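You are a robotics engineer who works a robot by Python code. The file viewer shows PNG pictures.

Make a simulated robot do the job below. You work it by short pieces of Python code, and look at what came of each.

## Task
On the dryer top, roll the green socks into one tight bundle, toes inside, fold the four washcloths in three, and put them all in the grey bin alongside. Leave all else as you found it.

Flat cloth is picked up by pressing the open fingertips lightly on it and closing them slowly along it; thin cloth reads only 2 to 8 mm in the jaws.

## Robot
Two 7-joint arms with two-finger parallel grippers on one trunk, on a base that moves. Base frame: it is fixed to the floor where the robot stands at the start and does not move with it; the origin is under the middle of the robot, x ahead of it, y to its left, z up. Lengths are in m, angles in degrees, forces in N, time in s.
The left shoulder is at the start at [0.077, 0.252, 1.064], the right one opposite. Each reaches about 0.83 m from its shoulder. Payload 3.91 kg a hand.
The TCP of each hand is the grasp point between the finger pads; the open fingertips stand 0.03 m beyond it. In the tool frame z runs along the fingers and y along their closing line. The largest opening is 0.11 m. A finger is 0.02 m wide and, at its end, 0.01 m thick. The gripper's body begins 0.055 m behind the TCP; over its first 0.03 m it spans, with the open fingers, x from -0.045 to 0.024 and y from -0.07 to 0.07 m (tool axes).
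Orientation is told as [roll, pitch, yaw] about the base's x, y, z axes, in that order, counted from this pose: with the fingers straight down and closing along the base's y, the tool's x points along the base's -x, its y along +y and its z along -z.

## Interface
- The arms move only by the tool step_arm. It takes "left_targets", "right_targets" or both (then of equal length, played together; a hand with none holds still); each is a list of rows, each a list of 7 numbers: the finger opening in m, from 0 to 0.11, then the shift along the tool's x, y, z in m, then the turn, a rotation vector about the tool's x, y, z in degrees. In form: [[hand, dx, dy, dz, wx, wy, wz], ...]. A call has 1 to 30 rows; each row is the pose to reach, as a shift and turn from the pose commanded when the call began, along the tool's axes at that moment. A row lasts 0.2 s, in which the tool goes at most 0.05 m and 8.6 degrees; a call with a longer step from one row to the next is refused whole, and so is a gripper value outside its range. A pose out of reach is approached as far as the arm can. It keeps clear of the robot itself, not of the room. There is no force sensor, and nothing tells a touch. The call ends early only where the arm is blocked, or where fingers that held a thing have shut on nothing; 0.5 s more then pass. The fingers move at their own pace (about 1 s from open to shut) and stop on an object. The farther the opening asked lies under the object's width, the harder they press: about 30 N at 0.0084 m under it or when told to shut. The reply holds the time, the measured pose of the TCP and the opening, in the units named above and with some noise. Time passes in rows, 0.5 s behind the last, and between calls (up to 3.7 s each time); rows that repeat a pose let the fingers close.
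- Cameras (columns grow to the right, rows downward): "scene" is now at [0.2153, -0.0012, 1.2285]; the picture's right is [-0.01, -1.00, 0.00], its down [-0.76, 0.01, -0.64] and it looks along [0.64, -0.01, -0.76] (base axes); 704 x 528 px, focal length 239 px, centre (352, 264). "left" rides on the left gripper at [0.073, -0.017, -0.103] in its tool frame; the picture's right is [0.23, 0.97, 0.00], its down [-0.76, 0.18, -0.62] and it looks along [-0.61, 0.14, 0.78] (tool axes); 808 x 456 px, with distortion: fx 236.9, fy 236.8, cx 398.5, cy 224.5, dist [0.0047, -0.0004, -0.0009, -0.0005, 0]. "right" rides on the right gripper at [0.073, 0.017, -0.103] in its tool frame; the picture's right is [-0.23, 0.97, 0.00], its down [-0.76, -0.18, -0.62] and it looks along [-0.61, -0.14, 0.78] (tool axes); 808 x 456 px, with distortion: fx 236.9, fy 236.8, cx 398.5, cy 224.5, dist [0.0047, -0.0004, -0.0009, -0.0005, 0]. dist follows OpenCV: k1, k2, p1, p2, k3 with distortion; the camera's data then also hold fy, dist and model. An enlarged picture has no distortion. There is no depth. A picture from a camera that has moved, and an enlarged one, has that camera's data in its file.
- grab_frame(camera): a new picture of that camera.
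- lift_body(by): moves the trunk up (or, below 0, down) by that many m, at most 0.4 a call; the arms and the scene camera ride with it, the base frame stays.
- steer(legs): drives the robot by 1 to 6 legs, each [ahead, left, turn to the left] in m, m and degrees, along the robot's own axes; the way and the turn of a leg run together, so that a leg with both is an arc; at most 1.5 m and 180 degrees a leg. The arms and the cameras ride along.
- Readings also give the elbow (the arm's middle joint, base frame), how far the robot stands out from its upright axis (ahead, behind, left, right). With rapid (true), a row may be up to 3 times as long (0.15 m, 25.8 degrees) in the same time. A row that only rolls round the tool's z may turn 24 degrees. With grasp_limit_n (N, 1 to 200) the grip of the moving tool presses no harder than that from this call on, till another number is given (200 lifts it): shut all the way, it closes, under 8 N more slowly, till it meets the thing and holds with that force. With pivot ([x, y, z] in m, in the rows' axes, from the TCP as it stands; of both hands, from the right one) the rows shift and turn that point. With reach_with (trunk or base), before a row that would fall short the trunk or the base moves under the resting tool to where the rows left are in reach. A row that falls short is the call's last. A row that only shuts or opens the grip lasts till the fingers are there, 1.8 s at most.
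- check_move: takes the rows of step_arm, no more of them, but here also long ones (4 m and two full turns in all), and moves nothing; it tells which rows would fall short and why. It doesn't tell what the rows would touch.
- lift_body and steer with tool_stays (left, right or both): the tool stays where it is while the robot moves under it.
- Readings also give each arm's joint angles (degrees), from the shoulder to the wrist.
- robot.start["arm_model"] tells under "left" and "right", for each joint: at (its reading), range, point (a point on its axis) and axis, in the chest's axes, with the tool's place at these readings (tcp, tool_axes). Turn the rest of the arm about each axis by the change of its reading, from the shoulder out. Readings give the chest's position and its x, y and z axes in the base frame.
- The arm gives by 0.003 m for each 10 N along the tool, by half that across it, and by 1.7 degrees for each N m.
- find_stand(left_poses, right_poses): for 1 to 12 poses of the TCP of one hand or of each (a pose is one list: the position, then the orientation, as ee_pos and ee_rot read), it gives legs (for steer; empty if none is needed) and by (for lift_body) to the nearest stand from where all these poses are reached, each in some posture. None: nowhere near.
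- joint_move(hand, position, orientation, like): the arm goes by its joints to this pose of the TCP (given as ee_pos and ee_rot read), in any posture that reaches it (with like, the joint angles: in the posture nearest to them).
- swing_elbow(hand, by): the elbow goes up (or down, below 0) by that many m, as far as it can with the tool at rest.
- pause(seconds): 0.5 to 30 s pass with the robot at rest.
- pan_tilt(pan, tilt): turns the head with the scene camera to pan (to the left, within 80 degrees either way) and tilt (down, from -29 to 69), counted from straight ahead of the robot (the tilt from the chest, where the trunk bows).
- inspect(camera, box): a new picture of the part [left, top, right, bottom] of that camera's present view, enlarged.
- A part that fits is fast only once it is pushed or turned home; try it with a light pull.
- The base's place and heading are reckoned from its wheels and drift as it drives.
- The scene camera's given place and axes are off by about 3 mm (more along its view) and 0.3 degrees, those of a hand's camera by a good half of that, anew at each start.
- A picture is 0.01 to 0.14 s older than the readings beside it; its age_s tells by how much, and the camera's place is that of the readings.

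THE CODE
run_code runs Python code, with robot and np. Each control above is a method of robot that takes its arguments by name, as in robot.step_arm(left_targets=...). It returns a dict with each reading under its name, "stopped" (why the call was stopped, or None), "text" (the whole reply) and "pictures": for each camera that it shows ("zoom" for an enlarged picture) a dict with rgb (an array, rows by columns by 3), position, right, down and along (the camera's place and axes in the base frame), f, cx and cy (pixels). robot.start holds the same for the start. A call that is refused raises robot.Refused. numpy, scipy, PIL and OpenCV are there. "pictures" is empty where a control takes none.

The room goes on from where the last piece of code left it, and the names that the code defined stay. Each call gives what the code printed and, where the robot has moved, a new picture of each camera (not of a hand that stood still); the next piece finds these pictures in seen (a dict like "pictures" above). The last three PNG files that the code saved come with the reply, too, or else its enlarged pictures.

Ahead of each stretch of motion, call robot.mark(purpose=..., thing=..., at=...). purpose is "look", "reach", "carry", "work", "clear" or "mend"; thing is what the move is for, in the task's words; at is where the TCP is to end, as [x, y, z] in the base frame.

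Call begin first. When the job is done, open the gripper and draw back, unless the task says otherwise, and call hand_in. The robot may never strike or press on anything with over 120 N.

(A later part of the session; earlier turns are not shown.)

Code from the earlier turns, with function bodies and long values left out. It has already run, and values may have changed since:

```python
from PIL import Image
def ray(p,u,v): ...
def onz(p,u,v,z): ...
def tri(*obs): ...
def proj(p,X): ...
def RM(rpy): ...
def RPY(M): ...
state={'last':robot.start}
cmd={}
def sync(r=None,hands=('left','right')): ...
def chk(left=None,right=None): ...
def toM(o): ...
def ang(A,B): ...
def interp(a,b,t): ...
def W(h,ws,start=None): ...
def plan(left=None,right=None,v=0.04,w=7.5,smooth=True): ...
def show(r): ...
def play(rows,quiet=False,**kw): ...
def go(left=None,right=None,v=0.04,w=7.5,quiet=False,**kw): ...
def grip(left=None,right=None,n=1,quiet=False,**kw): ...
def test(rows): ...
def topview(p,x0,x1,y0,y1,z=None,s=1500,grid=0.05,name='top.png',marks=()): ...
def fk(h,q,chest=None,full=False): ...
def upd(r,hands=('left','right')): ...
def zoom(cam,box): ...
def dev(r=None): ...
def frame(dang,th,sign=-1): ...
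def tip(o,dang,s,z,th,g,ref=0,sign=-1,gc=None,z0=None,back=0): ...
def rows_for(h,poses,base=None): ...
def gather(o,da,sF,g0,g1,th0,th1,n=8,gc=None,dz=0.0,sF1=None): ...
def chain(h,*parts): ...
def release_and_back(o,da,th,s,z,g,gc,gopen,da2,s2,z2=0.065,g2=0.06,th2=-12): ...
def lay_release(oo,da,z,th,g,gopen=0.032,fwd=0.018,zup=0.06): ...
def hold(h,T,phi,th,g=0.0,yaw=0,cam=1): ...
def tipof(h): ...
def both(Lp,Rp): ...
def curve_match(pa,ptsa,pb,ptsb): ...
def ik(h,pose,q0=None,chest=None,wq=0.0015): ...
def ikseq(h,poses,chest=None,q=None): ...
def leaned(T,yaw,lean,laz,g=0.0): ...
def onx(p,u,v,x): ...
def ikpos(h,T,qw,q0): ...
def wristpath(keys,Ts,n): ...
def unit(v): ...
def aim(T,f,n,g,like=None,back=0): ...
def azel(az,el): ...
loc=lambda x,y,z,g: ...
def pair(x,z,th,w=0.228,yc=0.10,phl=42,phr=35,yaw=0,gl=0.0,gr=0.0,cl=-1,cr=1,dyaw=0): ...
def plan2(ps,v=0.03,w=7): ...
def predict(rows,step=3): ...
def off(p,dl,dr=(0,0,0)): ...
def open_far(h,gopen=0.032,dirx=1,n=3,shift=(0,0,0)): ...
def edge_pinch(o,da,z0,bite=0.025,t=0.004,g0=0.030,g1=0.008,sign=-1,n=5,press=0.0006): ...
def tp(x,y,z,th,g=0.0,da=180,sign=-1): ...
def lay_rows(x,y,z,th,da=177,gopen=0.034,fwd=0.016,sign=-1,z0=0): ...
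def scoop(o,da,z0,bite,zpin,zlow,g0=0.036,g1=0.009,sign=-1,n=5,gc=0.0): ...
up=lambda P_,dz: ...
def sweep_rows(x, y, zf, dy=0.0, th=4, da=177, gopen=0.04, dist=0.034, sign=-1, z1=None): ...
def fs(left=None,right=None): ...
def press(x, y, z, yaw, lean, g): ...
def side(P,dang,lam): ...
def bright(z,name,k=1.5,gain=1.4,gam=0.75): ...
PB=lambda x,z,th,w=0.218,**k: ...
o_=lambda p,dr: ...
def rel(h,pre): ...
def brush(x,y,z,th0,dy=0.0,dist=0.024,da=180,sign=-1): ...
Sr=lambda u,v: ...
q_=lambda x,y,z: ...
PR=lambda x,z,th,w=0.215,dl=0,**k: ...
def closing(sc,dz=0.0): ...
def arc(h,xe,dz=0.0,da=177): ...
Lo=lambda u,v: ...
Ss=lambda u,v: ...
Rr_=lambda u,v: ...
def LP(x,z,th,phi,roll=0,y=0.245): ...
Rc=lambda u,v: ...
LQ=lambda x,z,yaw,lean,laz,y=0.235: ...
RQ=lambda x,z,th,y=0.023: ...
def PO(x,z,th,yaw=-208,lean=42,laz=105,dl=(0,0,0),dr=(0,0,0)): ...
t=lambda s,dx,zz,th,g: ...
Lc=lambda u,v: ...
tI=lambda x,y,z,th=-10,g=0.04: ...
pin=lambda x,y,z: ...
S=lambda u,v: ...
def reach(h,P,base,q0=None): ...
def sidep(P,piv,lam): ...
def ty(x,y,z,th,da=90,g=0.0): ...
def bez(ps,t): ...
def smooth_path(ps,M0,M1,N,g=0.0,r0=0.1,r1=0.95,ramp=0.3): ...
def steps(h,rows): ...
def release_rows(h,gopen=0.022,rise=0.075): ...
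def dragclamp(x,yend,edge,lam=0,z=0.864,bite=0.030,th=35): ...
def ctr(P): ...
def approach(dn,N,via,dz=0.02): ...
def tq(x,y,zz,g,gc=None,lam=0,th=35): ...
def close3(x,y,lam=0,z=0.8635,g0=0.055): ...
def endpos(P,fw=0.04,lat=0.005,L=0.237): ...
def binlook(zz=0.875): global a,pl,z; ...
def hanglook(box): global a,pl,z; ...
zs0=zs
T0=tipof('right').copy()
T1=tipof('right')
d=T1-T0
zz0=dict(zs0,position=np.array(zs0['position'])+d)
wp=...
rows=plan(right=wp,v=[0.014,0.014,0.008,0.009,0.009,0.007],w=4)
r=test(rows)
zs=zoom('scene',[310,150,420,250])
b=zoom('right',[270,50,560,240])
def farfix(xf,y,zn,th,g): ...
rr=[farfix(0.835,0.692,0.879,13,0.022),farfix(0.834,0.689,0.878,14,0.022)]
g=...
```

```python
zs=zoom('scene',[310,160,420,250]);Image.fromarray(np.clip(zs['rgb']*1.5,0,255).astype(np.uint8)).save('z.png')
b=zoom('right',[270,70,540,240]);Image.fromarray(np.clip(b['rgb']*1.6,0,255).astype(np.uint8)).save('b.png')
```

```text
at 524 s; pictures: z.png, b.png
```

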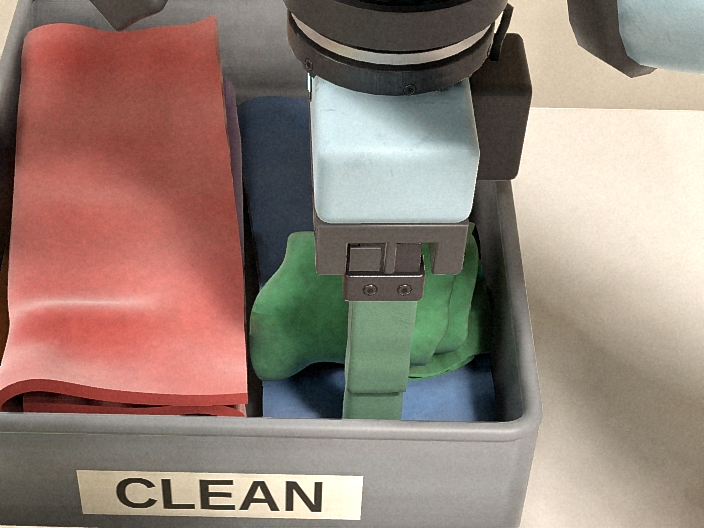

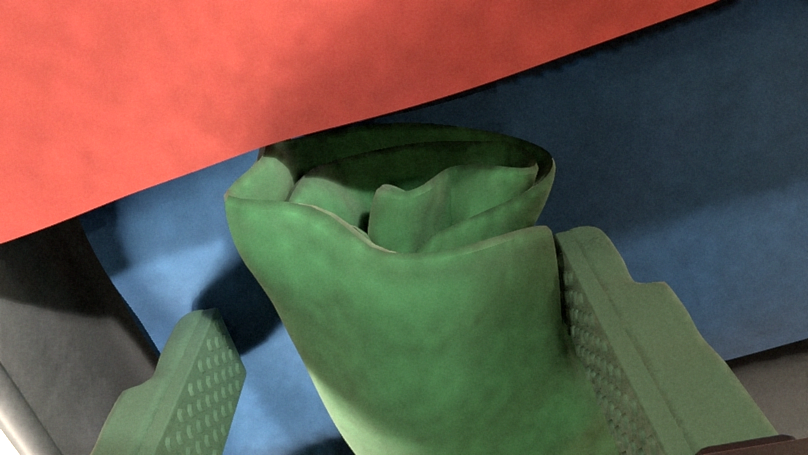

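```python
def nearfix(xn,y,z,th,g): return tip((xn,y),180,0,z,th,g,1,sign=-1,z0=0)
P_=cmd['right'];xn=(ctr(P_)-np.sign(P_[1][0,1])*P_[1][:,1]*P_[2]/2)[0];print(xn)
rr=[nearfix(xn,0.689,0.881,5,0.084),nearfix(xn,0.689,0.882,5,0.091),nearfix(xn,0.689,0.885,5,0.097),nearfix(xn,0.689,0.895,5,0.097),nearfix(xn,0.689,0.912,5,0.097),nearfix(xn-0.002,0.689,0.935,5,0.097),nearfix(xn-0.006,0.689,0.96,5,0.097)]
robot.mark(purpose='clear',thing='rolled green socks',at=rr[-1][0].round(3).tolist())
play({'right':rr});print(dev())
```

```text
0.7562968135488438
t 526.1 stopped: None
  left [0.5548, 1.0661, 1.0287] [15.2, -0.1, -90.0] g 0.0596 q [150.6, 75.9, -91.1, 130.8, 100.4, -96.7, -34.8] elb [0.3248, 1.299, 1.12]
  right [0.7955, 0.6879, 0.9939] [5.1, 0.3, -89.9] g 0.0966 q [139.7, 5.8, -102.3, 55.2, -73.3, 88.1, -41.8] elb [0.5531, 0.4771, 1.1629]
{'left': [-0.0002, -0.001, 0.0001], 'right': [-0.0005, -0.0011, -0.0002]}
at 526 s; pictures: scene, right
```

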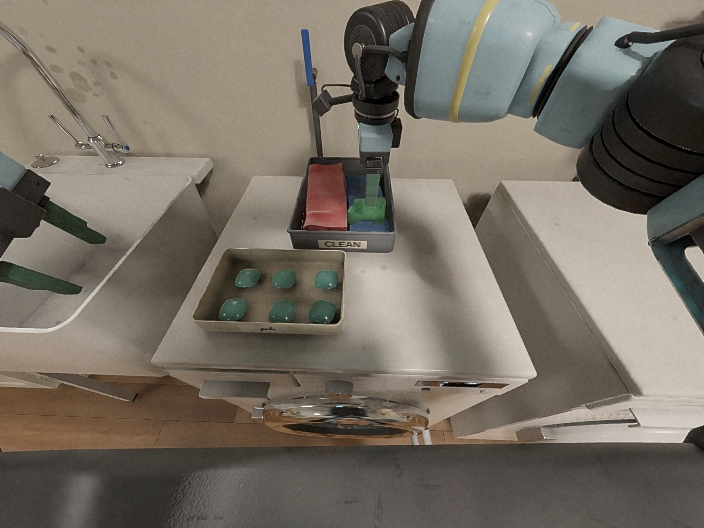

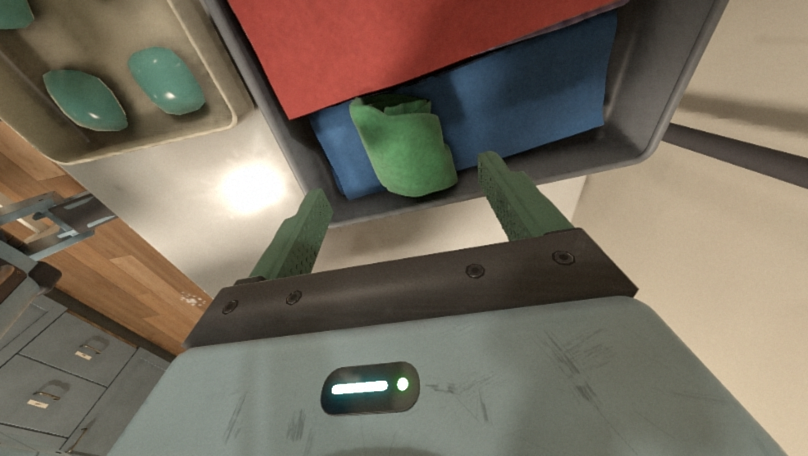

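```python
zs=zoom('scene',[310,160,420,250]);Image.fromarray(np.clip(zs['rgb']*1.5,0,255).astype(np.uint8)).save('z.png')
b=zoom('right',[310,40,530,190]);Image.fromarray(np.clip(b['rgb']*1.6,0,255).astype(np.uint8)).save('b.png')
pr=robot.grab_frame(camera='right')['pictures']['right']
_=topview(pr,0.72,0.90,0.61,0.78,z=0.895,s=4000,name='t.png',grid=0.02)
```

```text
at 526 s; pictures: z.png, b.png, t.png
```

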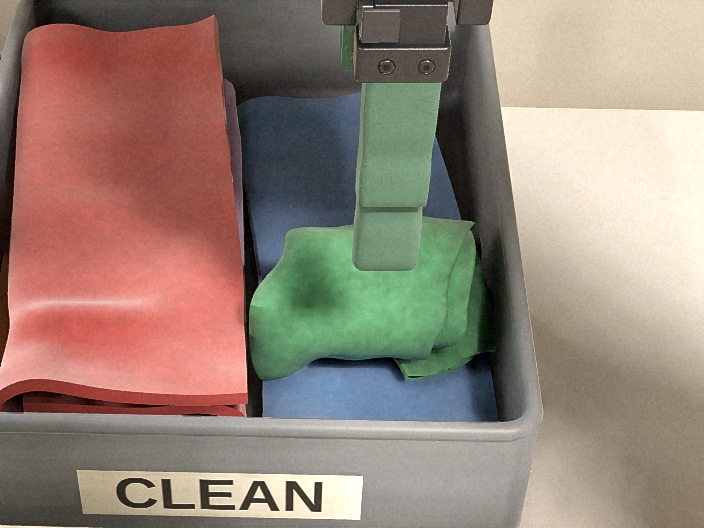

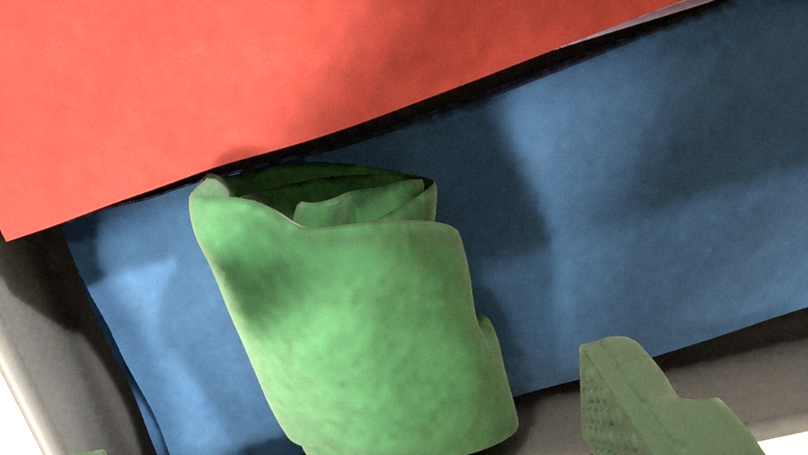

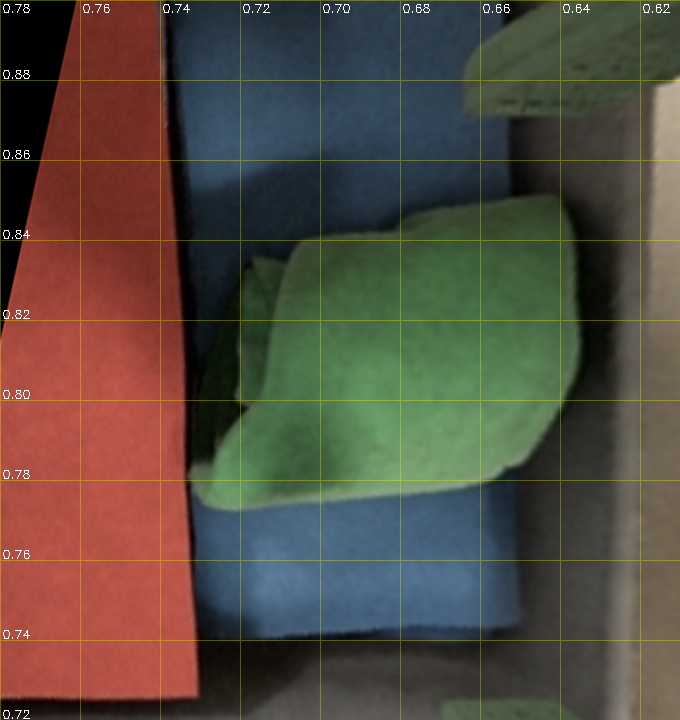

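```python
e=tp(0.58,0.50,1.01,8,0.097,180)
rr=smooth_path([tipof('right'),(0.72,0.64,1.01),ctr(e)],cmd['right'][1],e[1],11,g=0.097,ramp=0.3)
steps('right',rr);predict({'right':rr},4)
robot.mark(purpose='clear',thing='grey bin',at=e[0].round(3).tolist())
play({'right':rr});print(dev(),state['last']['chest position'])
```

```text
11 rows, max step [0.037 0.543]
right (q4,q5,q6,q7,elbow z) [(83, -72, 88, -30, np.float64(1.2)), (115, -71, 90, -22, np.float64(1.2)), (124, -70, 92, -22, np.float64(1.19))]
t 528.8 stopped: None
  left [0.5549, 1.0663, 1.0287] [15.2, -0.1, -90.0] g 0.0596 q [150.7, 75.9, -91.1, 130.8, 100.5, -96.8, -34.8] elb [0.3249, 1.299, 1.119]
  right [0.5758, 0.4993, 1.0399] [7.8, 0.1, -89.9] g 0.0966 q [153.8, 55.2, -95.7, 123.6, -70.9, 94.1, -21.3] elb [0.4189, 0.224, 1.1771]
{'left': [-0.0001, -0.0008, 0.0001], 'right': [-0.0, -0.0007, 0.0002]} [0.2147, 0.7312, 1.0775]
at 529 s; pictures: scene, right
```

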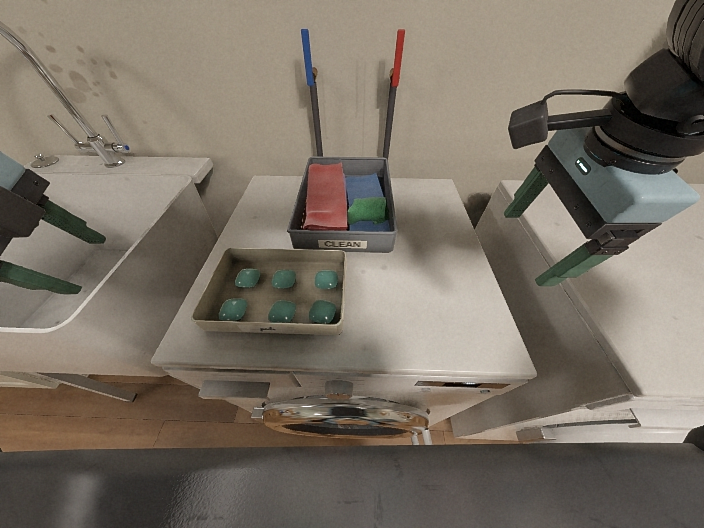

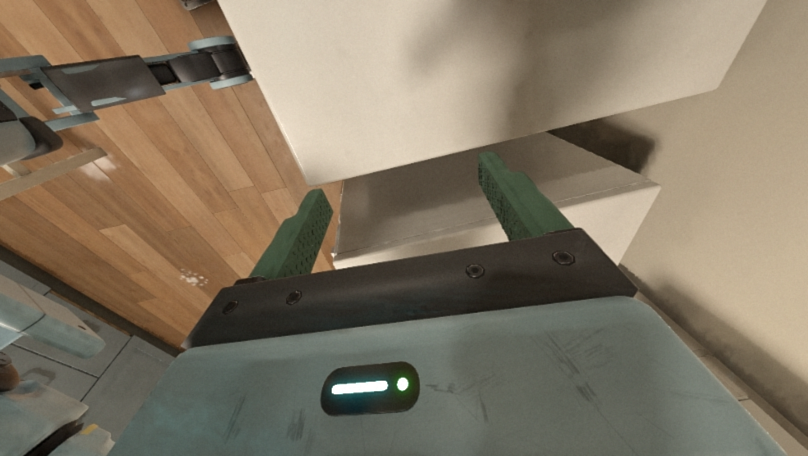

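```python
Bz=zoom('scene',[280,148,410,256]);Image.fromarray(np.clip(Bz['rgb']*1.4,0,255).astype(np.uint8)).save('b1.png')
_=topview(Bz,0.68,1.06,0.60,0.88,z=0.905,s=2400,name='t.png')
zz=zoom('scene',[170,10,470,345]);Image.fromarray(np.clip(zz['rgb']*1.2,0,255).astype(np.uint8)).save('z.png')
```

```text
at 529 s; pictures: b1.png, t.png, z.png
```

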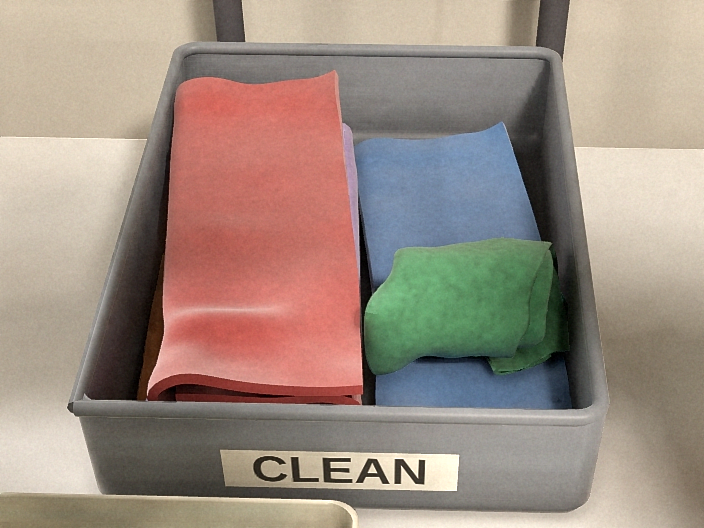

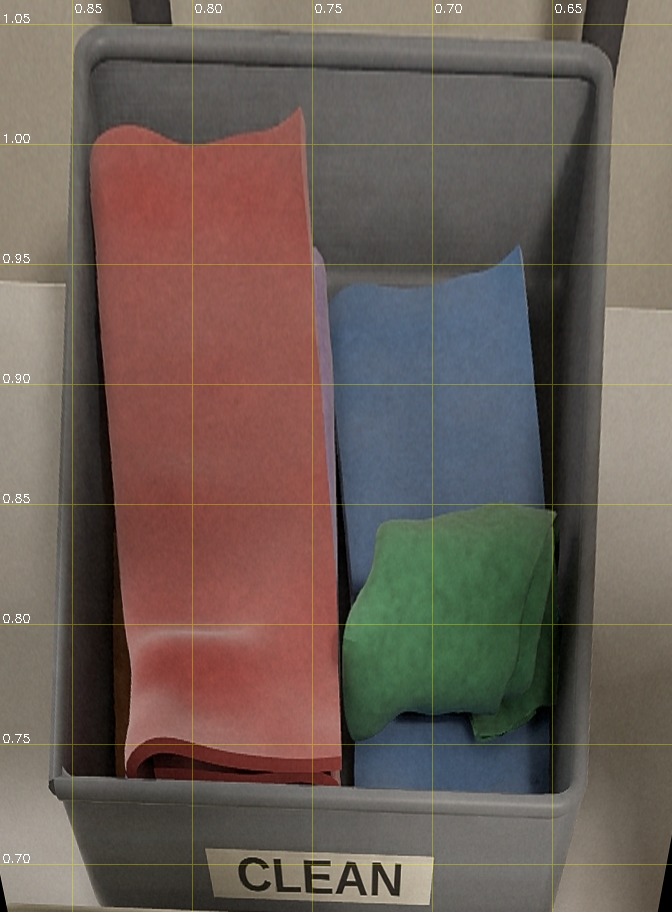

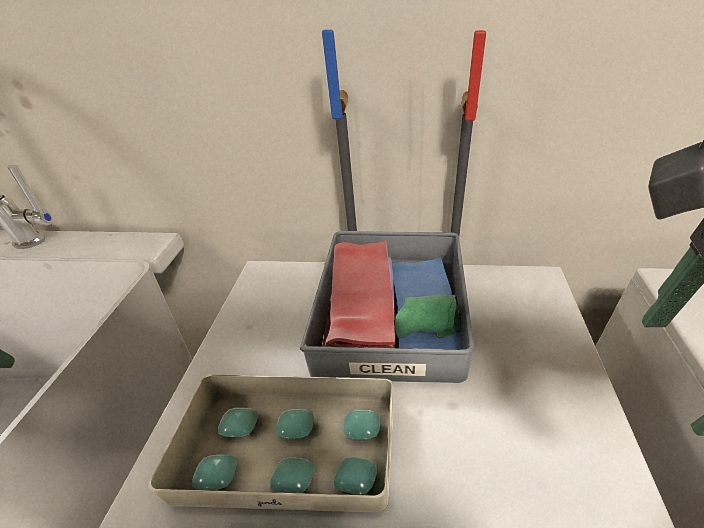

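Request:
hand_in()

```text
Handed in.
```

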